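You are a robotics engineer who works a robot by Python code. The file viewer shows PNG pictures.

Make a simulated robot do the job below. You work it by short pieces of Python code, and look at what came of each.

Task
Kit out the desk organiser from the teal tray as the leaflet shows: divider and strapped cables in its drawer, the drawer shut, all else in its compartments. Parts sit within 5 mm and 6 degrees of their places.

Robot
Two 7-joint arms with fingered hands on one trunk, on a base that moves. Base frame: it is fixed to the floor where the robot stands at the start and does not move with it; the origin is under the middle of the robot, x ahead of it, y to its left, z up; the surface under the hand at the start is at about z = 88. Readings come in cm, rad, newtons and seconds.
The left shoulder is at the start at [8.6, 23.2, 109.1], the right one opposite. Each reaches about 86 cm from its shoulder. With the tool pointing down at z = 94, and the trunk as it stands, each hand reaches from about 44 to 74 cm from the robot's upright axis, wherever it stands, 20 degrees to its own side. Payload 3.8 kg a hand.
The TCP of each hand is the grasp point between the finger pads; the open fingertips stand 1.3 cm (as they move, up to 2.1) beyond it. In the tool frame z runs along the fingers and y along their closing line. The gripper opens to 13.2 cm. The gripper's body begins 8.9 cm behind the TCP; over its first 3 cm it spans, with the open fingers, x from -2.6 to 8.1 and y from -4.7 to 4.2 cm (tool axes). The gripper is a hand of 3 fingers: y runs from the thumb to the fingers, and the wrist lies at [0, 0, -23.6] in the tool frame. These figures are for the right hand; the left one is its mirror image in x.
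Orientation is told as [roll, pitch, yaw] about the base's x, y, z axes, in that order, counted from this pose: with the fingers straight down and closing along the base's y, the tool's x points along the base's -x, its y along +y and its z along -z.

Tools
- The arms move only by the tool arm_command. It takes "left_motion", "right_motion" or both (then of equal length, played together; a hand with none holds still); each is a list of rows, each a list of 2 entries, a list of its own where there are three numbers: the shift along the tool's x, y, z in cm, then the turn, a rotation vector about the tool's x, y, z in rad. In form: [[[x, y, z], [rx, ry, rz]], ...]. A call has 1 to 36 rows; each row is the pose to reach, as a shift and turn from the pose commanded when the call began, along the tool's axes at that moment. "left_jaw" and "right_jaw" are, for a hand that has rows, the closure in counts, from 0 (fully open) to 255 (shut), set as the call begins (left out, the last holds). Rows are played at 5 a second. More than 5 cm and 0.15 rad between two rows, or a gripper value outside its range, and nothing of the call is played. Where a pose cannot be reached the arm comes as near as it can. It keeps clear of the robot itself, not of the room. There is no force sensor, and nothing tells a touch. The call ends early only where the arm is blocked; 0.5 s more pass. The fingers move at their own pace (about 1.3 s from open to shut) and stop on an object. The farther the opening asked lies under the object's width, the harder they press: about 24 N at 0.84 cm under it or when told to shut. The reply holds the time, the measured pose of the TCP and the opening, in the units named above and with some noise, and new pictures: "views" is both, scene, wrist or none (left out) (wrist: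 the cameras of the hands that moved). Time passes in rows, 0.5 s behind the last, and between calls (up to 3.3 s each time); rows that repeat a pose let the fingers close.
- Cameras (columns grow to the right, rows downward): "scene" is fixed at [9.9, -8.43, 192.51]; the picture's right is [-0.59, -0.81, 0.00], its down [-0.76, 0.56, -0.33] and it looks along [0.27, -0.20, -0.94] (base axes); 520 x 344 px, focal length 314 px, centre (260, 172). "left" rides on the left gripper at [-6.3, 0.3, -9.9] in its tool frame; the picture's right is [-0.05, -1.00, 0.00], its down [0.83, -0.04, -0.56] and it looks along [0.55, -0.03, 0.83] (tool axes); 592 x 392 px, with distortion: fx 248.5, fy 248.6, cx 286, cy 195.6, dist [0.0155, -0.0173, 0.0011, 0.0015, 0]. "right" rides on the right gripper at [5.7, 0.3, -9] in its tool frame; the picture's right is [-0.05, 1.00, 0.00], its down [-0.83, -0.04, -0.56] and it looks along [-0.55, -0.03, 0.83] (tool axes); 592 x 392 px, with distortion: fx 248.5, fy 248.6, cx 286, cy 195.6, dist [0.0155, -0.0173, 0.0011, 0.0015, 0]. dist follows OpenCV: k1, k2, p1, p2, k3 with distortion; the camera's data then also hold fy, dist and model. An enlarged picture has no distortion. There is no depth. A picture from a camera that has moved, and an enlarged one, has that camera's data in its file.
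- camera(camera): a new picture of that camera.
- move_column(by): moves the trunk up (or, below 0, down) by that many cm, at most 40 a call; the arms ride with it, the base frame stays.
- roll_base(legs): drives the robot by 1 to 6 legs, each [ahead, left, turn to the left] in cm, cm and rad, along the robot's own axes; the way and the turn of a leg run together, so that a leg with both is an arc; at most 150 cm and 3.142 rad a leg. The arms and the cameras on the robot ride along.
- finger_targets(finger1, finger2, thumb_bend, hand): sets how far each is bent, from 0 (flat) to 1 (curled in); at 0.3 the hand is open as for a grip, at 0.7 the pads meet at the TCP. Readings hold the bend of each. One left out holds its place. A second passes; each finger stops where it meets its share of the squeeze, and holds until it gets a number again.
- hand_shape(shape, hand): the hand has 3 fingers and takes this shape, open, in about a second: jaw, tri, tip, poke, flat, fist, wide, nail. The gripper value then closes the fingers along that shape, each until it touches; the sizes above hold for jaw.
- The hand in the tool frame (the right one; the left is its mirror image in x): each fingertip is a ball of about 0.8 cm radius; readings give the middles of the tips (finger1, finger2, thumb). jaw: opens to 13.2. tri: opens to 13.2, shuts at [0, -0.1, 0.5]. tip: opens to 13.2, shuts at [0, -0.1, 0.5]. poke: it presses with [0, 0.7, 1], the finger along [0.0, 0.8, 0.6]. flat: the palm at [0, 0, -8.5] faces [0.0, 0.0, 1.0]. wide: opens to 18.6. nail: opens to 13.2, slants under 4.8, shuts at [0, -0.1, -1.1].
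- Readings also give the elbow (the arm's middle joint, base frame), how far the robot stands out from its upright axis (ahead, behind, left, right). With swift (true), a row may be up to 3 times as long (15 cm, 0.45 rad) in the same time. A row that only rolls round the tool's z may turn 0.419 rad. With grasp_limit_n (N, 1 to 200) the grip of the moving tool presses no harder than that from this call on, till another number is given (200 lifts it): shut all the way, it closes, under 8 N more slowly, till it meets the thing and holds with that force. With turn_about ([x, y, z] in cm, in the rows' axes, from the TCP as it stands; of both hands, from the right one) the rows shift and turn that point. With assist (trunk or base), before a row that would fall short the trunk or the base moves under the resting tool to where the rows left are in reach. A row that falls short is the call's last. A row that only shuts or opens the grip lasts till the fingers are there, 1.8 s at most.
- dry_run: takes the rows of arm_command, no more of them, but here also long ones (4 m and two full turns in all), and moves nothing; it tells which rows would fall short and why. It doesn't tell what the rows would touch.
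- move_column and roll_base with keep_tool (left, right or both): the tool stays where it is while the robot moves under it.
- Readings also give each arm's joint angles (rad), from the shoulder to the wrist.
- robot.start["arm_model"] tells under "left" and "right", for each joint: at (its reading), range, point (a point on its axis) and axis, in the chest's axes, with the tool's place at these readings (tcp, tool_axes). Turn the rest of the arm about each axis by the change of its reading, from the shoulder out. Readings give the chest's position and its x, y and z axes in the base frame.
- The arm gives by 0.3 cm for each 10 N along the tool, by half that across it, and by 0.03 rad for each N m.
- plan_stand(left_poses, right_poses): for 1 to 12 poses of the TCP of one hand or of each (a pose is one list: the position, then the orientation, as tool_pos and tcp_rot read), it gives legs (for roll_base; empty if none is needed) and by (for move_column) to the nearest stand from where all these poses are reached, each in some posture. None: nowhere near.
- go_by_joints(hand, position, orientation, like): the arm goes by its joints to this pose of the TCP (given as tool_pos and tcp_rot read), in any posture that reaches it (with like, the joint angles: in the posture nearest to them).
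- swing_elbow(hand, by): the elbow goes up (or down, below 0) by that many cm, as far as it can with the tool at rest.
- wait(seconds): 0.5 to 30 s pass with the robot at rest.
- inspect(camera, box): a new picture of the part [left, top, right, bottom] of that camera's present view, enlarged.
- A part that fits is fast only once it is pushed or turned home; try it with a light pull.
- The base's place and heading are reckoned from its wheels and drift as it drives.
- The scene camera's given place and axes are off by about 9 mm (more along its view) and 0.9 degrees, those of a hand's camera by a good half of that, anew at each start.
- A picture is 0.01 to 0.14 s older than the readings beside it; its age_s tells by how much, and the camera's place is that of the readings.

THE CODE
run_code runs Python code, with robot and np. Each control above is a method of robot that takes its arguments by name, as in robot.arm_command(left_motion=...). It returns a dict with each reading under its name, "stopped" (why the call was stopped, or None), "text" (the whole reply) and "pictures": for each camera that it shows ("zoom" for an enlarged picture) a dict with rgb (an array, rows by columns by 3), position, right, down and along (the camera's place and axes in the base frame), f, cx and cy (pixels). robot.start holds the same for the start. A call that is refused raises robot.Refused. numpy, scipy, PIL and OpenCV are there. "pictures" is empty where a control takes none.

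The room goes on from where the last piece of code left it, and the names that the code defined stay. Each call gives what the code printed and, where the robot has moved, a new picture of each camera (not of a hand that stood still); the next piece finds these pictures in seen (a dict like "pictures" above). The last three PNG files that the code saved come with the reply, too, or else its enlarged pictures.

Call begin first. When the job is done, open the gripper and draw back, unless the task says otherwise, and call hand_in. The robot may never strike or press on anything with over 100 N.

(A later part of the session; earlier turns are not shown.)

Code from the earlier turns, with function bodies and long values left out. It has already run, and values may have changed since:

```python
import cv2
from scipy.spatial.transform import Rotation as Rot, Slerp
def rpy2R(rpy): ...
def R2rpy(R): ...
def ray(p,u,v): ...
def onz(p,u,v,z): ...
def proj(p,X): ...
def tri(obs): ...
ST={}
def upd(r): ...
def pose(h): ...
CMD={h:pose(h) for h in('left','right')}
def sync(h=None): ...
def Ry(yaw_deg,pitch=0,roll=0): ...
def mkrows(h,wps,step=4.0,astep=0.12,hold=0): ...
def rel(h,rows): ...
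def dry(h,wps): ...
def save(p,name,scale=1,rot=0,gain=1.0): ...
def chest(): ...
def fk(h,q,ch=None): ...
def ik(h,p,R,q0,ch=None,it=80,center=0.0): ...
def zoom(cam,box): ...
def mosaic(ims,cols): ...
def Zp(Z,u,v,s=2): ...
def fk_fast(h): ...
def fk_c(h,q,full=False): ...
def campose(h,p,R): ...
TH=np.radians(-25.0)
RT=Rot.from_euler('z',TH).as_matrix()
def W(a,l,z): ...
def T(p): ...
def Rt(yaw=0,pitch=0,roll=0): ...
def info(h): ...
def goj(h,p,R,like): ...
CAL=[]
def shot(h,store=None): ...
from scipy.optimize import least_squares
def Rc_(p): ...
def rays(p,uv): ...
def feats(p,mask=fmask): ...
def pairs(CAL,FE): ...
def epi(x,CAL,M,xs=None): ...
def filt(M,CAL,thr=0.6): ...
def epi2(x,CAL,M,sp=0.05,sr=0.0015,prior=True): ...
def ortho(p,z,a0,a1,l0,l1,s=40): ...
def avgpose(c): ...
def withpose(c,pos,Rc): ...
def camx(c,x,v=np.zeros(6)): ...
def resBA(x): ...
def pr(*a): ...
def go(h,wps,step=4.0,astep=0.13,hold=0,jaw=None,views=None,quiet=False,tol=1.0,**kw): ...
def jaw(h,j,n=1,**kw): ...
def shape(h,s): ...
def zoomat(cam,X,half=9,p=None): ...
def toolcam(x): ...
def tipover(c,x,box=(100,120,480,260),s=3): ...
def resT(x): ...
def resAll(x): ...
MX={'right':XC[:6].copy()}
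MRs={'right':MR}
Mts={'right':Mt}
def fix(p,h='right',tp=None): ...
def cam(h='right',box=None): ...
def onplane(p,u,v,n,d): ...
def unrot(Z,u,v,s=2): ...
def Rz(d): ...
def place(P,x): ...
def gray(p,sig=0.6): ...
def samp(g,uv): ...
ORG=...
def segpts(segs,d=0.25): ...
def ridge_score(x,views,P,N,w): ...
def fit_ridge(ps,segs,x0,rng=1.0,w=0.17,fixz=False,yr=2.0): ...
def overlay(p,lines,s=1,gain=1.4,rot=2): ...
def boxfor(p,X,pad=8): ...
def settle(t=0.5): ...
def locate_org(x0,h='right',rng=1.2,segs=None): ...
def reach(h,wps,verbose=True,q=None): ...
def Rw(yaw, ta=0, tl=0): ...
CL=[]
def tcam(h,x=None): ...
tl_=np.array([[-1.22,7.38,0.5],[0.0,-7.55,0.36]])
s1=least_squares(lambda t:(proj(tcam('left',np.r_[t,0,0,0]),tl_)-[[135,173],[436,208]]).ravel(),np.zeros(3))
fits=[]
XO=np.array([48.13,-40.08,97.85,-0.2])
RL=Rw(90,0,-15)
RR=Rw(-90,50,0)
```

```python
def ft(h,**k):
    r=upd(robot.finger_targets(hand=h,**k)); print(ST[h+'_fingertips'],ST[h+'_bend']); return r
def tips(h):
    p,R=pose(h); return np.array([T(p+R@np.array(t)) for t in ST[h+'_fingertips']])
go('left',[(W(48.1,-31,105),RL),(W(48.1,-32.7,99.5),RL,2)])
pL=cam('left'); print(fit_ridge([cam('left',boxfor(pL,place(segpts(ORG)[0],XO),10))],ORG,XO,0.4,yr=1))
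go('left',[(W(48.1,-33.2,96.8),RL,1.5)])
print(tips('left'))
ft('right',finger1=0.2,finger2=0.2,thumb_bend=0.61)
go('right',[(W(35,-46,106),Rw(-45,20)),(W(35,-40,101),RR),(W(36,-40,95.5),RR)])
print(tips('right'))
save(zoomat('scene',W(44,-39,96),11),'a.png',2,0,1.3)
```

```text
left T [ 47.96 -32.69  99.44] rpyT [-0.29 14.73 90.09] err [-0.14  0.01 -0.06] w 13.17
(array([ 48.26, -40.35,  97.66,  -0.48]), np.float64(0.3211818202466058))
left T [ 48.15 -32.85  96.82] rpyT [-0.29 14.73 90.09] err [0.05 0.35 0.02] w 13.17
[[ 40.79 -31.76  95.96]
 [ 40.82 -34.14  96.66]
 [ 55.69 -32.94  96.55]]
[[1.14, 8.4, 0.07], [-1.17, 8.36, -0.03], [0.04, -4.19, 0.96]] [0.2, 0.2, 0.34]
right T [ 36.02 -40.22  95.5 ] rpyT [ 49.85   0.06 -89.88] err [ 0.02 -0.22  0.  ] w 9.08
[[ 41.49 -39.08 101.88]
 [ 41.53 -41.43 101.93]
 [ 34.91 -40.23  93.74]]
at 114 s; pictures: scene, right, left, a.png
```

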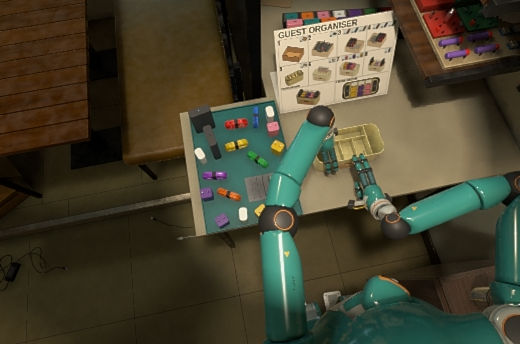

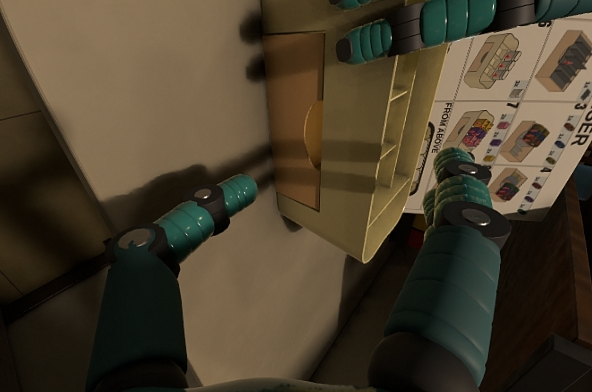

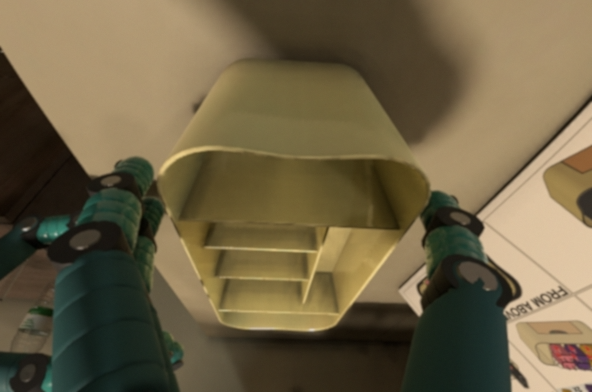

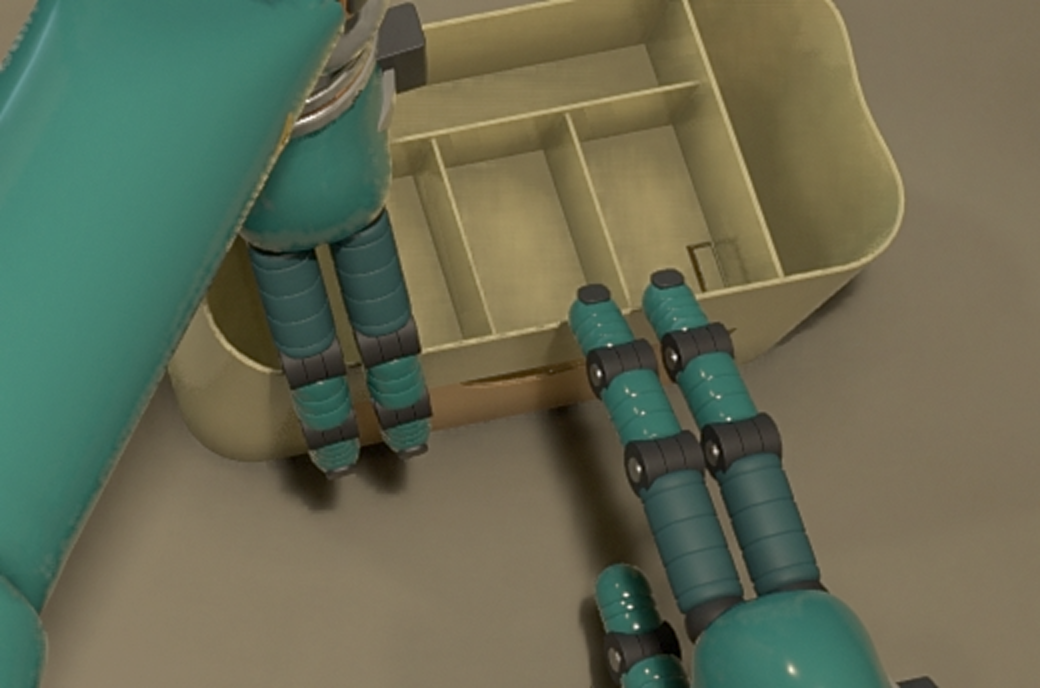

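```python
jaw('left',90,6,grasp_limit_n=12); print(tips('left'))
def thumb_to(P,R,step=1.0,**kw):
    t=np.array(ST['right_fingertips'][2]) if 'TT' not in globals() else TT
    return go('right',[(W(*P)-R@t,R)],step=step,**kw)
print(ST['right_fingertips'],ST['right_bend'])
TT=np.array(ST['right_fingertips'][2])
thumb_to((40.3,-40.1,93.0),RR,2); settle(); print(tips('right'))
p=cam(); Z=cam('right',boxfor(p,[W(42.7,-37,94.2),W(42.7,-43.2,91.5),W(39,-40,92)],12))
def circ(c,r,p,n=40):
    d=c-p['position']; nn=d/np.linalg.norm(d); e1=np.cross(nn,[0.3,0.2,1]);e1/=np.linalg.norm(e1);e2=np.cross(nn,e1); th=np.linspace(0,2*np.pi,n)[:,None]
    return c+r*(np.cos(th)*e1+np.sin(th)*e2)
def notch(a,l,z): 
    th=np.linspace(0,np.pi,40); return np.array([W(a,l+2.6*np.cos(t),z-1.6*np.sin(t)) for t in th]+[W(a,l+d,z) for d in np.linspace(-4,4,40)])
save(overlay(Z,[(notch(42.65,-40.1,93.8),(255,0,0)),(circ(Z['tp']+Z['tR']@TT,0.8,Z),(255,255,0))],2,1.5,0),'a.png')
```

```text
left T [ 48.12 -32.82  96.83] rpyT [-0.06 14.73 89.97] err [0.02 0.38 0.03] w 10.54
[[ 42.29 -31.8   95.96]
 [ 42.21 -34.13  96.59]
 [ 54.41 -32.84  96.43]]
[[1.14, 8.4, 0.07], [-1.21, 8.47, 0.06], [-0.01, -2.06, 0.28]] [0.2, 0.2, 0.62]
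right T [ 41.29 -40.2   94.68] rpyT [ 49.73   0.   -89.82] err [-0.12 -0.11 -0.08] w 9.08
[[ 46.71 -39.07 101.07]
 [ 46.76 -41.42 101.13]
 [ 40.14 -40.25  92.93]]
at 118 s; pictures: scene, right, left, a.png
```

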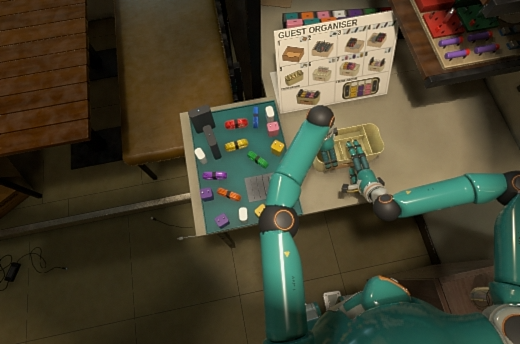

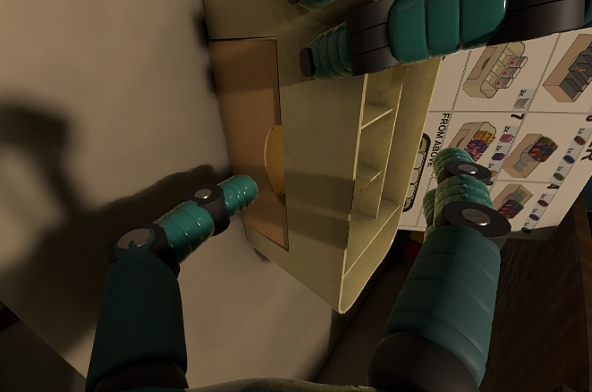

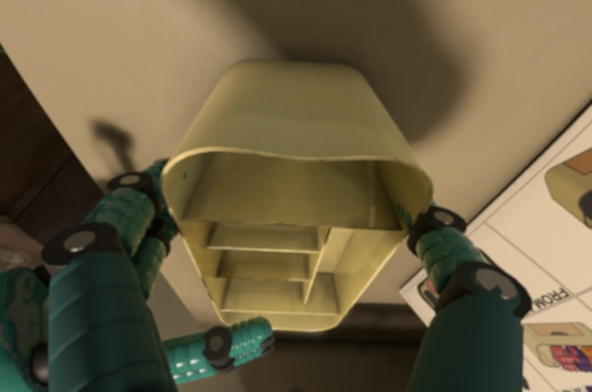

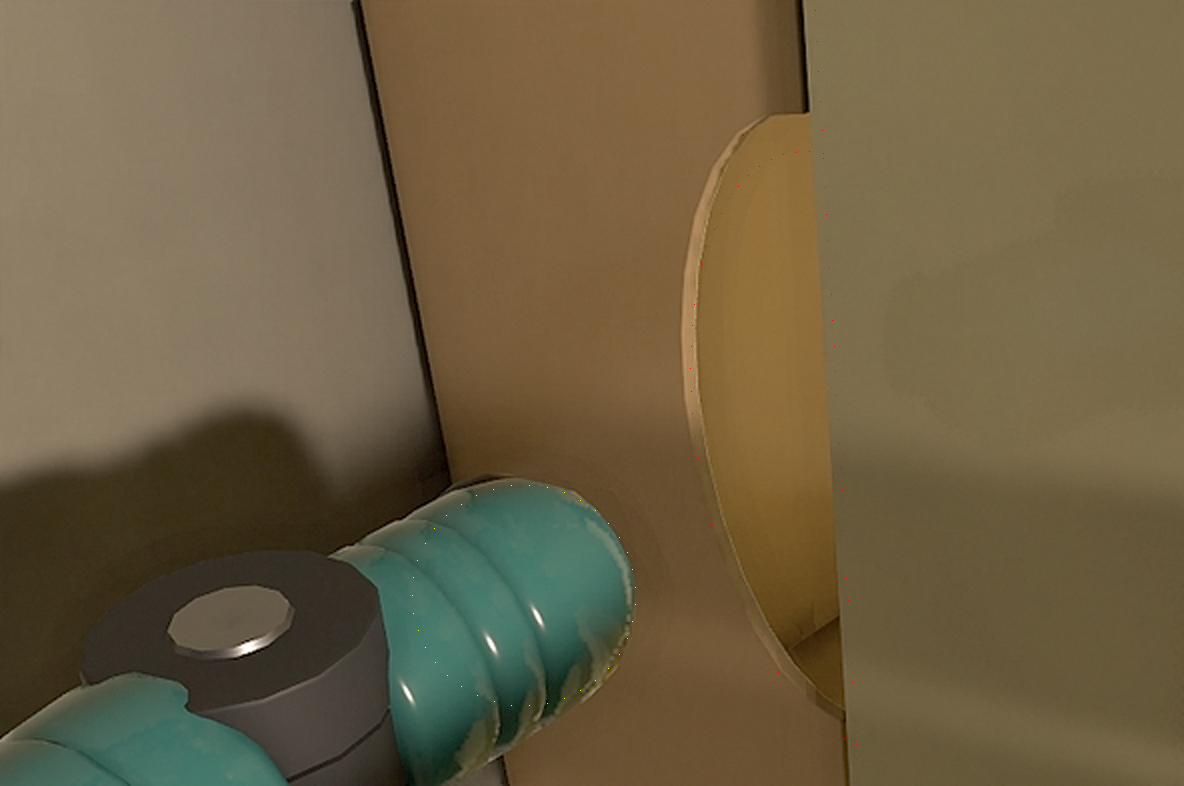

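```python
def overlay(p,lines,s=1,gain=1.4,rot=2,rad=1):
    im=(255*(p['rgb']/255.)**(1/gain)).astype(np.uint8); im=np.ascontiguousarray(cv2.resize(im,None,fx=s,fy=s,interpolation=cv2.INTER_CUBIC))
    for X,col in lines:
        for u,v in proj(p,X):
            if abs(u)<5000 and abs(v)<5000: cv2.circle(im,(int(round((u+.5)*s-.5)),int(round((v+.5)*s-.5))),rad,col,-1)
    return np.rot90(im,rot)
ims=[]
BX=[190,125,340,225]
for a in (41.6,42.2,42.8):
    thumb_to((a,-39.9,92.9),RR,0.5,quiet=True); settle(); print(a,tips('right')[2],ST['right_fingertips'][2],T(pose('right')[0]-CMD['right'][0]),T(pose('left')[0]))
    ims.append(zoom('right',BX)['rgb'])
save(mosaic(ims,3),'a.png',0.9,0,1.5)
```

```text
41.6 [ 41.6  -40.1   92.77] [-0.01, -2.06, 0.28] [ 0.01 -0.2  -0.13] [ 48.11 -32.81  96.83]
42.2 [ 42.15 -39.99  92.83] [-0.01, -2.06, 0.28] [-0.05 -0.09 -0.07] [ 48.11 -32.81  96.83]
42.8 [ 42.77 -40.03  93.45] [0.06, -1.53, -0.15] [-0.04 -0.19 -0.14] [ 48.1  -32.92  97.04]
at 122 s; pictures: scene, right, a.png
```

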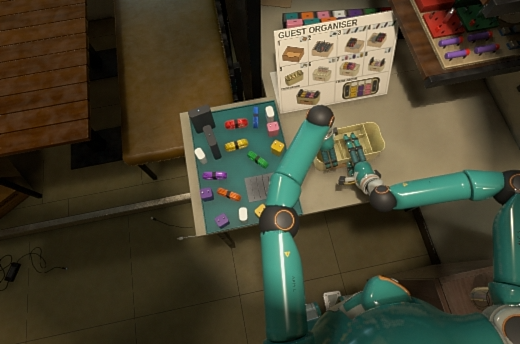

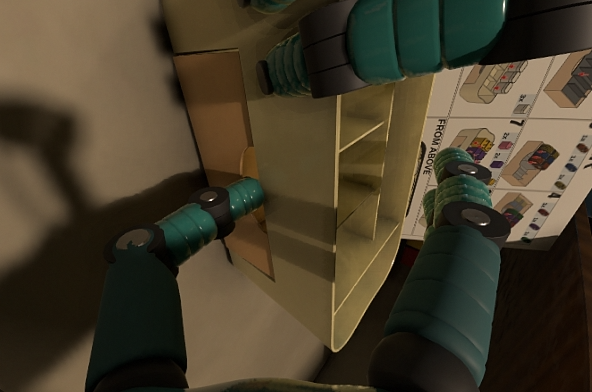

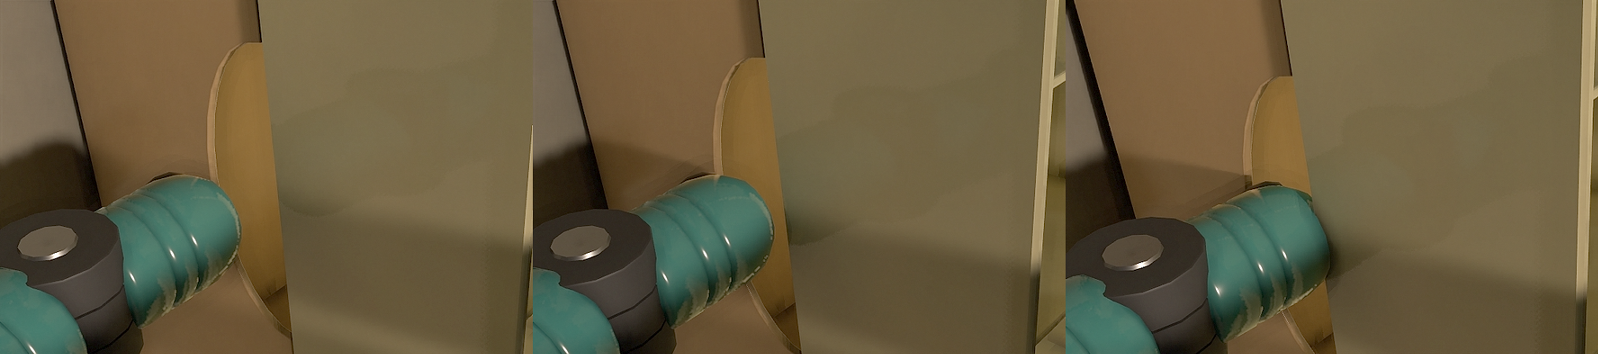

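```python
print(ST['right_bend'],ST['left_bend'],tips('left')); info('left')
a=zoom('right',[150,20,420,300])['rgb']; b=cam('left')['rgb']
thumb_to((41.6,-39.9,92.9),RR,0.5,quiet=True); settle(); print(tips('right')[2],ST['right_fingertips'][2],T(pose('left')[0]),tips('left'))
c=zoom('right',[150,20,420,300])['rgb']; d=cam('left')['rgb']
save(mosaic([a[:392],b,c[:392],d],2),'a.png',1,0,1.5)
```

```text
[0.2, 0.2, 0.61] [0.4, 0.39, 0.38] [[ 42.26 -31.93  96.17]
 [ 42.31 -34.25  96.78]
 [ 54.41 -32.96  96.66]]
left T [ 48.1  -32.92  97.04] rpyT [ 0.06 15.01 90.32] w 10.47 q [1.827, 0.36, -1.492, 0.686, -1.147, 1.337, 0.668] elb [ 23.02 -10.31 121.  ]
[ 41.5  -40.07  92.95] [-0.03, -2.07, 0.17] [ 48.16 -32.83  96.84] [[ 42.33 -31.82  95.96]
 [ 42.37 -34.14  96.57]
 [ 54.47 -32.91  96.47]]
at 123 s; pictures: scene, right, a.png
```

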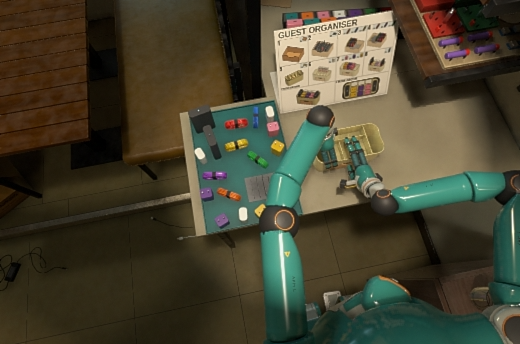

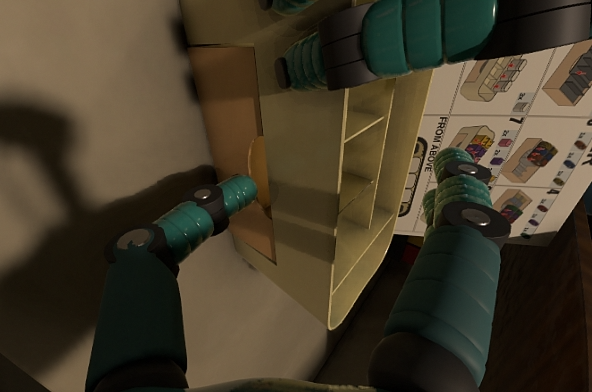

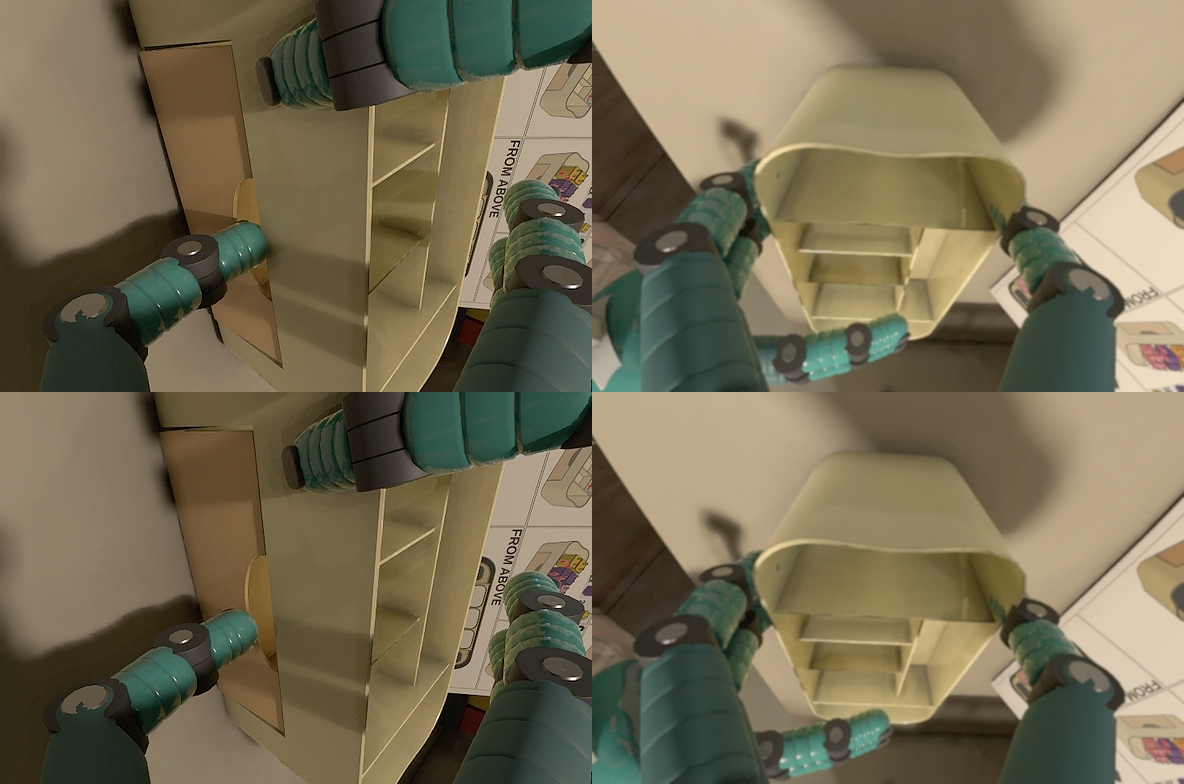

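```python
Za=cam('right',[165,20,420,330])
print(fit_ridge([Za],ORG,[48.3,-40.0,97.8,0],0.4,yr=1))
Zb=cam('right',[170,25,300,111]); Zc=cam('right',[200,195,330,281]); Zd=cam('right',[200,125,330,225])
save(mosaic([Zb['rgb'][:392],Zc['rgb'][:392],Zd['rgb'][:392]],3),'a.png',1,0,1.5)
print(T(Za['position']))
```

```text
(array([ 48.7 , -39.94,  98.  ,   0.72]), np.float64(0.14201430488771186))
[ 34.62 -32.98 102.18]
at 123 s; pictures: a.png
```

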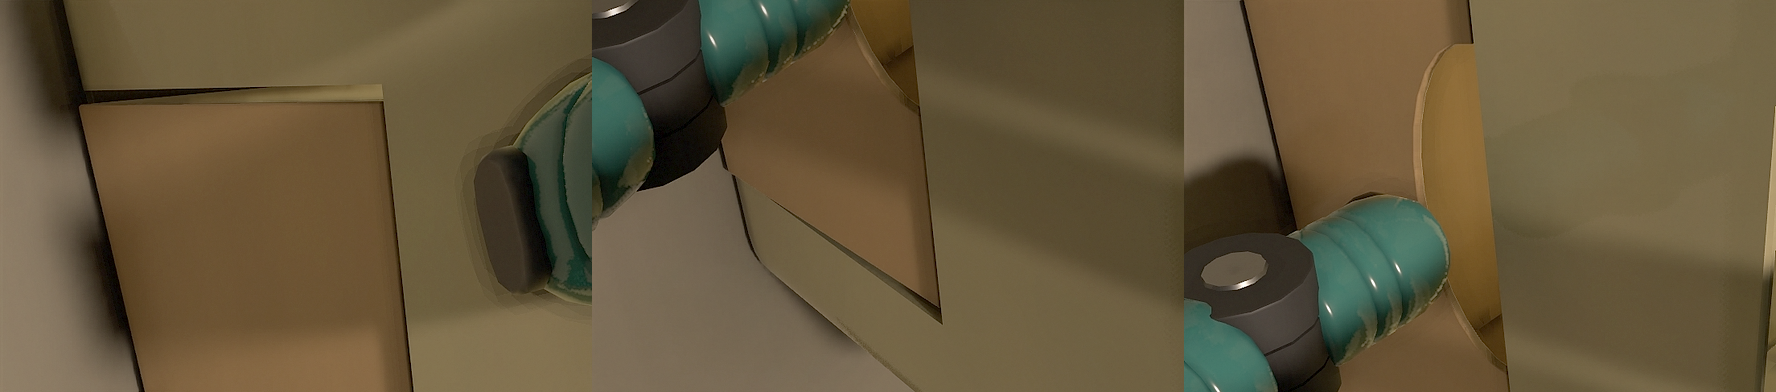

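```python
for a in (42.7,42.9,43.1,43.3):
    TL=onplane(Zb,383,84,(1,0,0),a);TR=onplane(Zc,350,324,(1,0,0),a);BL=onplane(Zb,81,90,(1,0,0),a);nb=onplane(Zd,230,165,(1,0,0),a);nt=onplane(Zd,302,165,(1,0,0),a)
    print(a,TL,TR,'w %.2f'%(TL[1]-TR[1]),BL,'notch',nb,nt)
```

```text
42.7 [ 42.7  -33.37  93.75] [ 42.7  -46.53  93.77] w 13.16 [ 42.7  -33.37  88.91] notch [ 42.7  -39.32  92.26] [ 42.7  -38.89  93.74]
42.9 [ 42.9  -33.38  93.54] [ 42.9  -46.87  93.56] w 13.49 [ 42.9  -33.38  88.58] notch [ 42.9  -39.48  92.01] [ 42.9  -39.03  93.54]
43.1 [ 43.1  -33.39  93.33] [ 43.1  -47.2   93.35] w 13.81 [ 43.1  -33.39  88.25] notch [ 43.1  -39.63  91.77] [ 43.1  -39.18  93.33]
43.3 [ 43.3  -33.4   93.12] [ 43.3  -47.54  93.14] w 14.14 [ 43.3  -33.4   87.93] notch [ 43.3  -39.79  91.52] [ 43.3  -39.32  93.12]
at 123 s; pictures: none, as the robot has not moved
```

```python
RS=Rw(180,78,0)
print(RT.T@RS)
tt=np.array([0,-6.5,0.65])
def tp_(P,R,t): return W(*P)-R@t
wps=[(W(33,-42,100),RR),(W(33,-44,102),Rw(-135,62,0)),(tp_((36,-40,100),RS,tt),RS),(tp_((38,-40,93),RS,tt),RS),(tp_((43,-40,93),RS,tt),RS),(tp_((33,-40,93),RS,tt),RS)]
for i in range(1,len(wps)+1): reach('right',wps[:i])
dry('right',wps);
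```

```text
[[ 0.21 -0.    0.98]
 [-0.   -1.    0.  ]
 [ 0.98 -0.   -0.21]]
reach True margin 0.06 j4min 2.26 [ 1.52  1.   -1.34  2.45  0.62 -1.66  1.78] elb [ 17.88 -71.56 118.51]
reach False margin 0.01 j4min 2.26 [ 1.19  0.96 -1.06  2.5   0.34 -1.78  2.07] elb [ 15.33 -73.37 110.33]
reach False margin 0.01 j4min 2.26 [ 1.19  0.96 -1.06  2.5   0.34 -1.78  2.07] elb [ 15.33 -73.37 110.33]
reach False margin 0.01 j4min 2.26 [ 1.19  0.96 -1.06  2.5   0.34 -1.78  2.07] elb [ 15.33 -73.37 110.33]
reach False margin 0.01 j4min 2.26 [ 1.19  0.96 -1.06  2.5   0.34 -1.78  2.07] elb [ 15.33 -73.37 110.33]
reach False margin 0.01 j4min 2.26 [ 1.19  0.96 -1.06  2.5   0.34 -1.78  2.07] elb [ 15.33 -73.37 110.33]
right hand would fall short: row 3 (row 3: the arm would meet the robot's body; short by 3.8 cm and 0.838 rad; another posture of the arm reaches the last pose; with assist the robot looks for a place from which the rows are in reach)
right fingertips at the last pose, as now bent (base frame): [[6.3, -63.7, 94.3], [5.8, -63.5, 92.0], [10.6, -54.1, 93.1]]
at 123 s; pictures: scene
```

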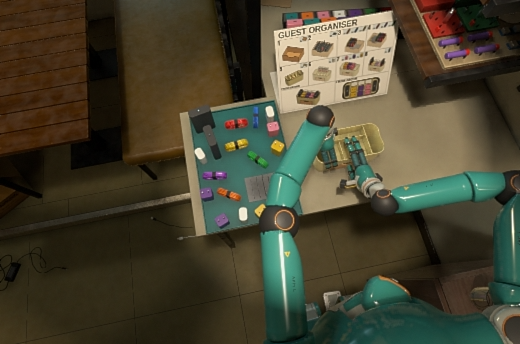

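```python
def basepose():
    x,y,h=ST['robot x, y, heading']; p=T([x,y,0]); return np.array([p[0],p[1],np.degrees(h-TH)])
def chest_at(b):
    b0=basepose(); c,C=chest(); D=Rz(b[2]-b0[2])
    return W(b[0],b[1],0)+D@(c-W(b0[0],b0[1],0)), D@C
def legs_to(b):
    b0=basepose(); d=Rz(-b0[2])@np.array([b[0]-b0[0],b[1]-b0[1],0]); L=[]
    if np.linalg.norm(d)>0.3: L.append([float(d[0]),float(d[1]),0.0])
    if abs(b[2]-b0[2])>0.8: L.append([0.0,0.0,float(np.radians(b[2]-b0[2]))])
    return L
def moveto(b,**kw):
    r=upd(robot.roll_base(legs=legs_to(b),**kw)); sync(); print('base',basepose(),r['stopped']); return r
print(basepose())
for b in [(-16,-30,-20),(-18,-30,-25),(-20,-30,-30),(-20,-26,-30)]:
    ch=chest_at(b); print(b)
    q,e,m,el=ik('left',W(48.1,-33,96.8),RL,ST['left_joint angles'],ch,center=0.1); print('  L %.3f %.2f'%(e,m),q,T(el))
    q=np.array([1.0,0.8,-0.8,1.8,0.3,-0.8,2.6])
    for a in (43,33):
        q,e,m,el=ik('right',tp_((a,-40,93),RS,tt),RS,q,ch,center=0.1); print('  R %.3f %.2f'%(e,m),q,T(el))
```

```text
[-12.44 -29.76  -0.55]
(-16, -30, -20)
  L 0.000 0.73 [ 1.69  0.91 -1.45  1.13 -1.23  1.27  0.87] [ 27.45  -5.37 121.95]
  R 0.000 0.45 [ 0.61  0.05 -0.5   1.68 -0.33 -0.74  2.13] [ -7.16 -56.81  88.5 ]
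  R 0.000 0.42 [ 0.29  0.02 -0.51  2.04 -0.33 -0.8   1.91] [-16.7  -53.9   85.15]
(-18, -30, -25)
  L 0.000 0.73 [ 1.65  1.02 -1.44  1.13 -1.23  1.27  0.86] [ 27.13  -5.68 121.97]
  R 0.000 0.38 [ 0.72 -0.02 -0.53  1.51 -0.31 -0.67  2.13] [ -8.06 -55.91  90.27]
  R 0.000 0.38 [ 0.4  -0.02 -0.55  1.91 -0.29 -0.77  1.92] [-17.16 -53.69  85.98]
(-20, -30, -30)
  L 0.000 0.73 [ 1.61  1.12 -1.43  1.14 -1.22  1.28  0.83] [ 26.7   -6.13 122.01]
  R 0.000 0.30 [ 0.83 -0.1  -0.55  1.31 -0.29 -0.58  2.14] [ -8.95 -54.8   92.49]
  R 0.000 0.34 [ 0.5  -0.06 -0.58  1.76 -0.26 -0.73  1.93] [-17.74 -53.44  87.18]
(-20, -26, -30)
  L 0.000 0.73 [ 1.64  1.02 -1.44  1.05 -1.22  1.28  0.86] [ 27.1   -5.68 121.72]
  R 0.000 0.38 [ 0.83 -0.03 -0.52  1.33 -0.17 -0.56  2.07] [ -9.37 -53.24  92.51]
  R 0.000 0.41 [ 0.51  0.   -0.52  1.78 -0.13 -0.71  1.86] [-18.13 -51.72  87.2 ]
at 123 s; pictures: none, as the robot has not moved
```

```python
go('right',[(W(38,-40.2,95.5),RR,2),(W(38,-46,106),Rw(-90,45,0))])
jaw('left',0,5)
go('left',[(W(47.5,-31,102),RL,2),(W(44,-22,110),RL)])
moveto((-18,-27,-25)); info('left'); info('right')
```

```text
right T [ 37.73 -46.19 106.03] rpyT [ 44.98   0.06 -89.65] err [-0.27 -0.19  0.03] w 9.11
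left T [ 48.17 -32.84  96.85] rpyT [-0.23 14.84 90.15] err [0.07 0.36 0.05] w 13.18
left T [ 43.84 -21.61 109.88] rpyT [-0.23 14.84 90.15] err [-0.16  0.39 -0.12] w 13.18
base [-18.09 -26.85 -24.96] None
left T [ 36.57 -43.24 109.81] rpyT [-0.11 14.61 65.28] w 13.18 q [1.972, 0.824, -1.468, 1.171, -1.065, 1.466, 0.768] elb [ 25.72 -11.2  129.68]
right T [ 20.8  -63.06 106.01] rpyT [  45.03    0.06 -114.34] w 9.11 q [1.773, 1.225, -1.395, 2.285, 0.963, -1.351, 1.569] elb [-13.09 -78.87 126.87]
at 131 s; pictures: scene, right, left
```

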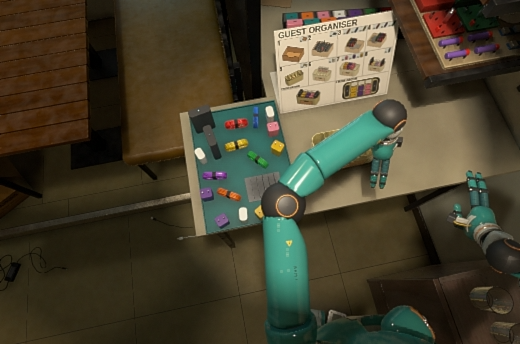

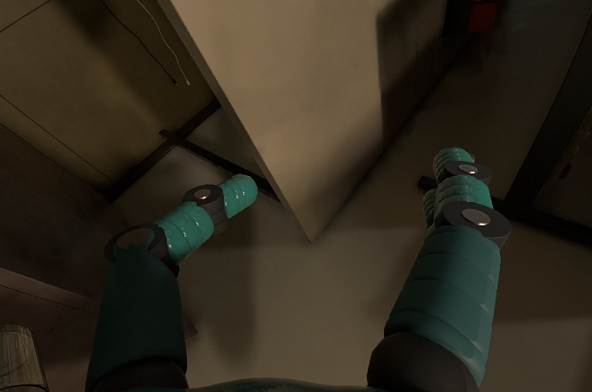

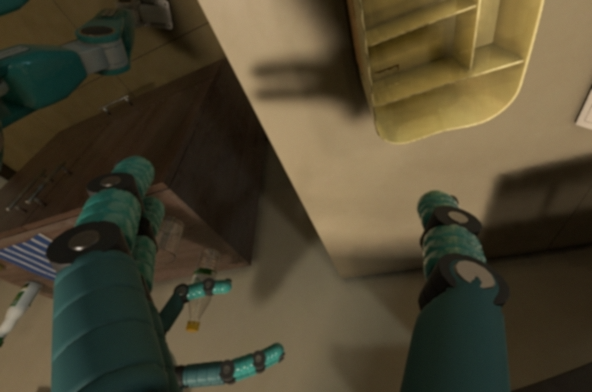

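```python
go('left',[(W(48,-36,108),Rw(80,0,0))])
XO,Zo=locate_org([48.3,-40.1,97.85,0],'left',1.5)
save(overlay(Zo,[(place(segpts(ORG)[0],XO),(255,0,0))],1,1.2,0),'a.png')
wps=[(W(30,-52,104),Rw(-135,62,0)),(tp_((34,-40,101),RS,tt),RS),(tp_((38,-40,93),RS,tt),RS),(tp_((43,-40,93),RS,tt),RS),(tp_((33,-40,93),RS,tt),RS)]
for i in range(1,len(wps)+1): reach('right',wps[:i])
dry('right',wps);
```

```text
left T [ 47.93 -35.85 107.98] rpyT [ 0.06  0.17 80.18] err [-0.07  0.15 -0.02] w 13.18
org [ 48.08 -40.42  97.78  -0.82] 0.45
reach True margin 0.25 j4min 2.17 [ 1.23  0.84 -0.96  2.17  0.43 -1.23  1.92] elb [ -7.73 -76.1  109.71]
reach True margin 0.25 j4min 2.02 [ 0.62  0.12 -0.52  2.02 -0.13 -1.02  2.  ] elb [-11.93 -56.69  88.77]
reach True margin 0.25 j4min 1.73 [ 0.55 -0.   -0.46  1.73 -0.19 -0.71  1.9 ] elb [-13.09 -52.6   87.56]
reach True margin 0.25 j4min 1.51 [ 0.68 -0.06 -0.4   1.51 -0.18 -0.63  1.9 ] elb [ -8.97 -51.79  89.64]
reach True margin 0.25 j4min 1.51 [ 0.4   0.01 -0.47  1.92 -0.17 -0.75  1.82] elb [-17.61 -51.52  85.88]
every row is in reach
right fingertips at the last pose, as now bent (base frame): [[6.5, -63.5, 94.3], [5.9, -63.3, 92.0], [10.8, -53.9, 93.1]]
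at 133 s; pictures: scene, left, a.png
```

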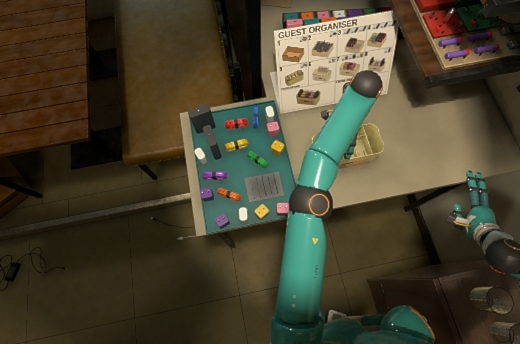

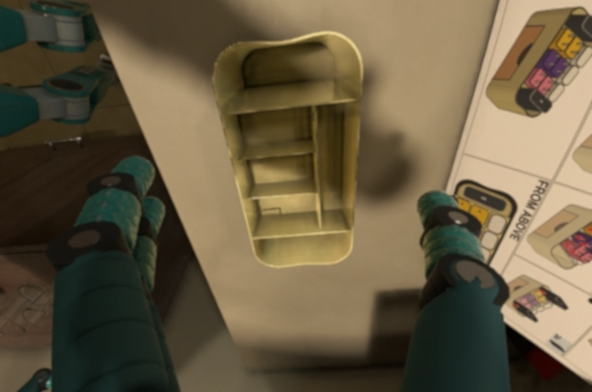

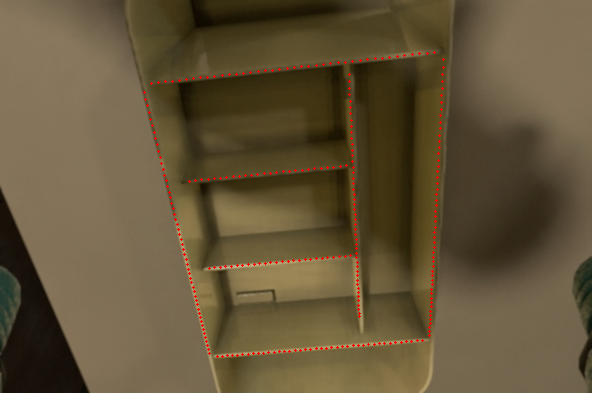

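```python
RL=Rw(89.3,0,-15)
go('left',[(W(48.15,-32.5,102),RL),(W(48.15,-33.6,96.8),RL,1.5)])
jaw('left',90,6,grasp_limit_n=15); print(tips('left'))
ft('right',finger1=1.0,finger2=1.0,thumb_bend=0.36); settle(1.0); print(ST['right_fingertips'])
go('right',[(W(30,-52,104),Rw(-135,62,0))]); info('right')
TT=np.array(ST['right_fingertips'][2])
go('right',[(tp_((35,-40.4,101),RS,TT),RS)]); info('right')
```

```text
left T [ 48.07 -33.58  96.62] rpyT [-0.06 15.18 89.23] err [-0.08  0.02 -0.18] w 13.18
left T [ 48.05 -33.56  96.62] rpyT [ 0.17 15.24 89.4 ] err [-0.1   0.04 -0.18] w 10.49
[[ 42.19 -32.46  95.86]
 [ 42.04 -34.82  96.3 ]
 [ 54.29 -33.65  96.26]]
[[1.16, 2.89, 0.98], [-1.21, 2.89, 1.15], [-0.05, -6.63, 0.39]] [0.56, 0.56, 0.38]
[[1.21, -1.7, -1.07], [-1.22, -1.6, -1.05], [-0.05, -6.77, 0.43]]
right T [ 29.93 -51.89 104.01] rpyT [  53.06   38.96 -115.32] err [-0.07  0.11  0.01] w 4.78
right T [ 29.93 -51.89 104.01] rpyT [  53.06   38.96 -115.32] w 4.78 q [1.48, 0.944, -1.26, 2.173, 0.433, -1.129, 2.178] elb [ -6.88 -76.82 116.93]
right T [ 34.83 -46.61 101.24] rpyT [ -0.29  77.98 179.87] err [0.16 0.14 0.11] w 4.84
right T [ 34.83 -46.61 101.24] rpyT [ -0.29  77.98 179.87] w 4.84 q [0.99, 0.522, -0.934, 1.986, -0.138, -1.079, 2.669] elb [ -6.72 -68.78  98.95]
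at 143 s; pictures: scene, right, left
```

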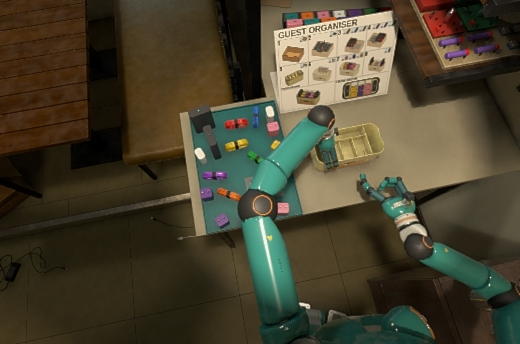

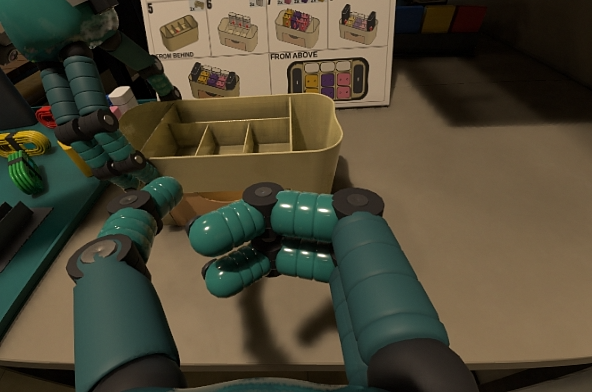

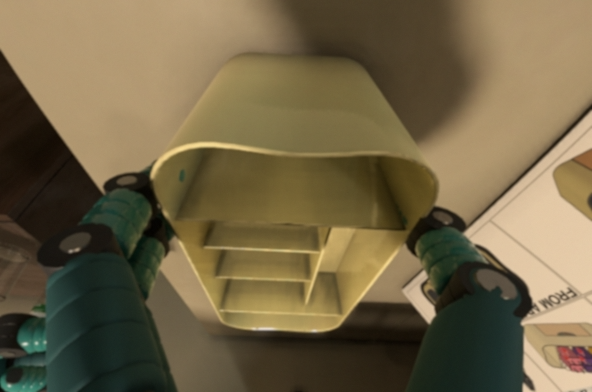

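```python
RS2=Rz(-14)@Rw(180,80,0)
wps=[(tp_((37,-40.4,97),RS2,TT),RS2),(tp_((39.5,-40.4,93),RS2,TT),RS2),(tp_((43,-40.4,93),RS2,TT),RS2),(tp_((33,-40.4,93),RS2,TT),RS2)]
dry('right',wps);
go('right',wps[:1]); info('right')
go('right',wps[1:2],step=2); settle(); info('right'); print(tips('right'))
Za=cam('right',[60,130,260,262]); save(overlay(Za,[(notch(42.8,-40.4,93.6),(255,0,0))],2,1.4,0),'a.png')
```

```text
every row is in reach
right fingertips at the last pose, as now bent (base frame): [[6.8, -50.9, 95.1], [6.5, -50.6, 92.7], [12.9, -50.6, 93.1]]
right T [ 35.15 -46.35  96.96] rpyT [  0.46  80.1  166.46] err [ 0.01  0.13 -0.16] w 4.84
right T [ 35.15 -46.35  96.96] rpyT [  0.46  80.1  166.46] w 4.84 q [0.833, 0.253, -0.899, 1.829, -0.517, -1.204, 2.674] elb [ -7.57 -61.16  92.88]
right T [ 37.82 -46.25  92.93] rpyT [  0.74  80.1  166.64] err [ 0.18  0.23 -0.19] w 4.84
right T [ 37.79 -46.23  92.96] rpyT [  0.63  80.1  166.52] w 4.84 q [0.754, 0.143, -0.819, 1.644, -0.627, -1.018, 2.663] elb [ -8.81 -57.85  90.86]
[[ 34.27 -43.11  94.89]
 [ 33.92 -42.94  92.5 ]
 [ 39.64 -40.24  92.87]]
at 145 s; pictures: scene, right, a.png
```

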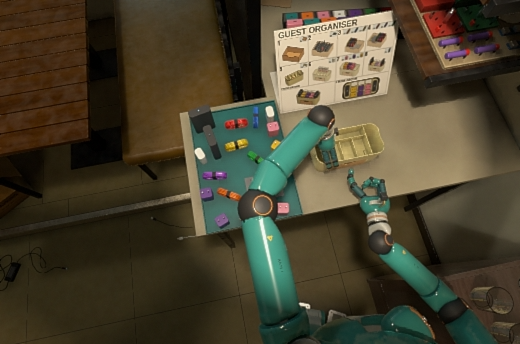

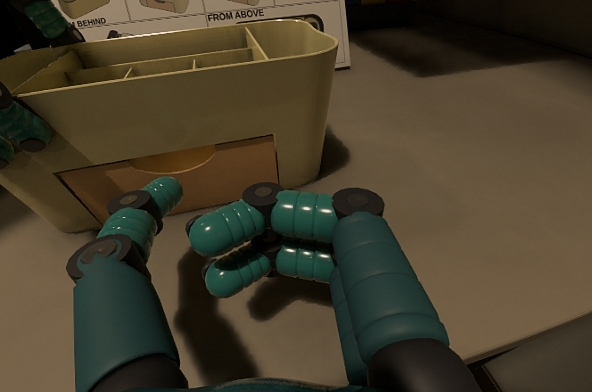

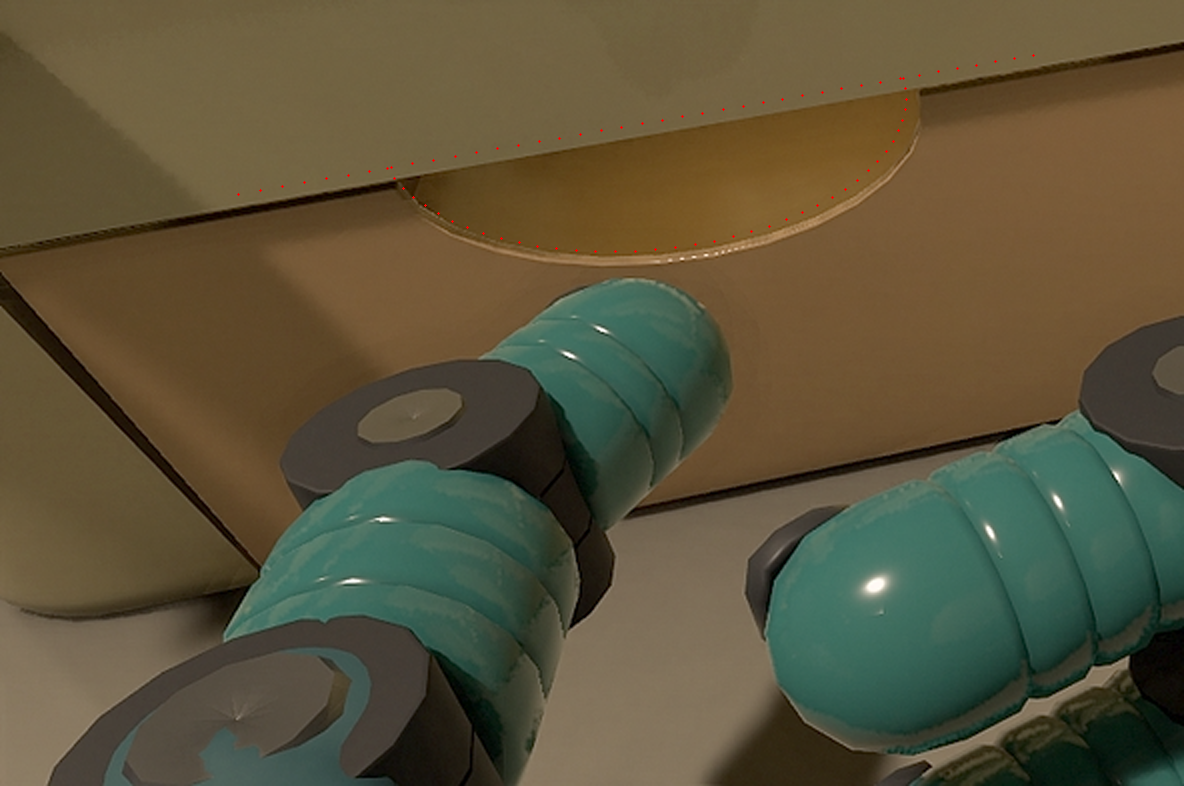

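```python
ims=[]
BX=[110,140,230,220]
for a in (41.3,42.0,42.4,42.8,43.2):
    thumb_to((a,-40.55,92.8),RS2,0.5,quiet=True,grasp_limit_n=1); settle(); print(a,tips('right')[2],ST['right_fingertips'][2],T(pose('right')[0]-CMD['right'][0]),T(pose('left')[0]))
    ims.append(zoom('right',BX)['rgb'][:392])
    if np.linalg.norm(np.array(ST['right_fingertips'][2])-TT)>0.45: break
save(mosaic(ims,3),'a.png',0.9,0,1.5)
```

```text
41.3 [ 41.4 -40.1  92.8] [-0.05, -6.56, 0.48] [-0.07  0.28  0.02] [ 48.07 -33.55  96.63]
42.0 [ 42.23 -39.73  92.84] [0.04, -7.05, 0.43] [-0.02  0.16 -0.04] [ 48.07 -33.55  96.63]
at 149 s; pictures: scene, right, a.png
```

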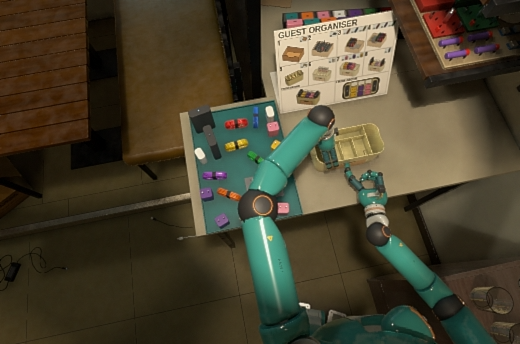

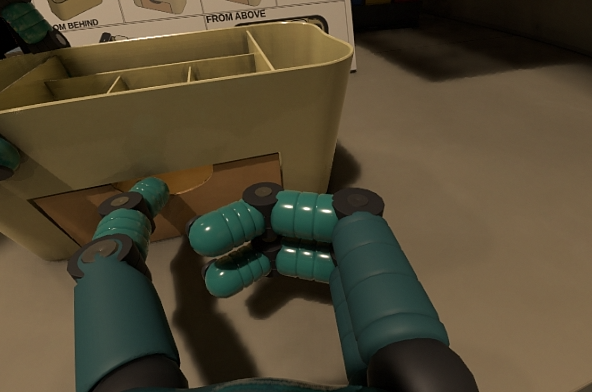

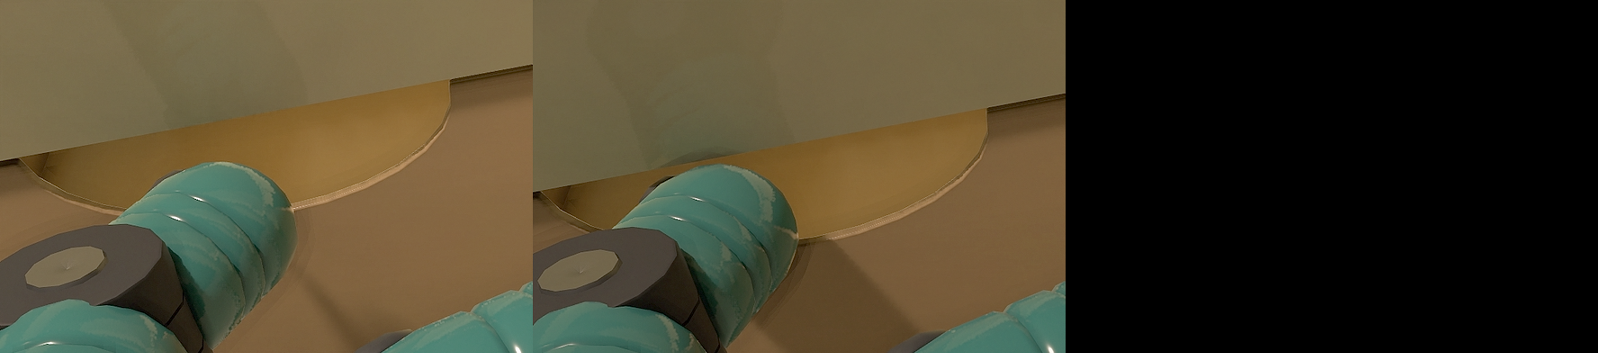

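```python
thumb_to((41.2,-40.9,92.8),RS2,0.5,quiet=True); settle(1.0); print(tips('right')[2],ST['right_fingertips'][2],ST['right_bend'])
TT=np.array(ST['right_fingertips'][2])
ims=[]
for a in (41.7,42.0,42.3,42.6,42.9):
    thumb_to((a,-40.7,92.8),RS2,0.5,quiet=True); settle(); print(a,tips('right')[2],ST['right_fingertips'][2],T(pose('right')[0]-CMD['right'][0]),T(pose('left')[0]))
    ims.append(zoom('right',[100,140,220,220])['rgb'][:392])
    if np.linalg.norm(np.array(ST['right_fingertips'][2])-TT)>0.6: break
save(mosaic(ims,3),'a.png',0.9,0,1.5)
```

```text
[ 41.39 -39.55  92.76] [-0.08, -7.47, 0.29] [1.0, 1.0, 0.25]
41.7 [ 41.76 -40.18  92.73] [0.0, -7.92, 0.24] [-0.04  0.09 -0.14] [ 48.07 -33.55  96.63]
42.0 [ 42.08 -40.14  92.66] [0.0, -7.92, 0.24] [-0.02  0.13 -0.22] [ 48.07 -33.55  96.63]
42.3 [ 42.46 -40.12  92.67] [0.0, -7.92, 0.24] [ 0.09  0.14 -0.19] [ 48.08 -33.54  96.63]
42.6 [ 42.64 -39.94  92.91] [0.0, -7.92, 0.24] [-0.02  0.31  0.07] [ 47.96 -33.63  96.59]
42.9 [ 42.97 -39.99  92.81] [0.0, -8.01, 0.33] [-0.07  0.19 -0.02] [ 47.97 -33.65  96.58]
at 156 s; pictures: scene, right, a.png
```

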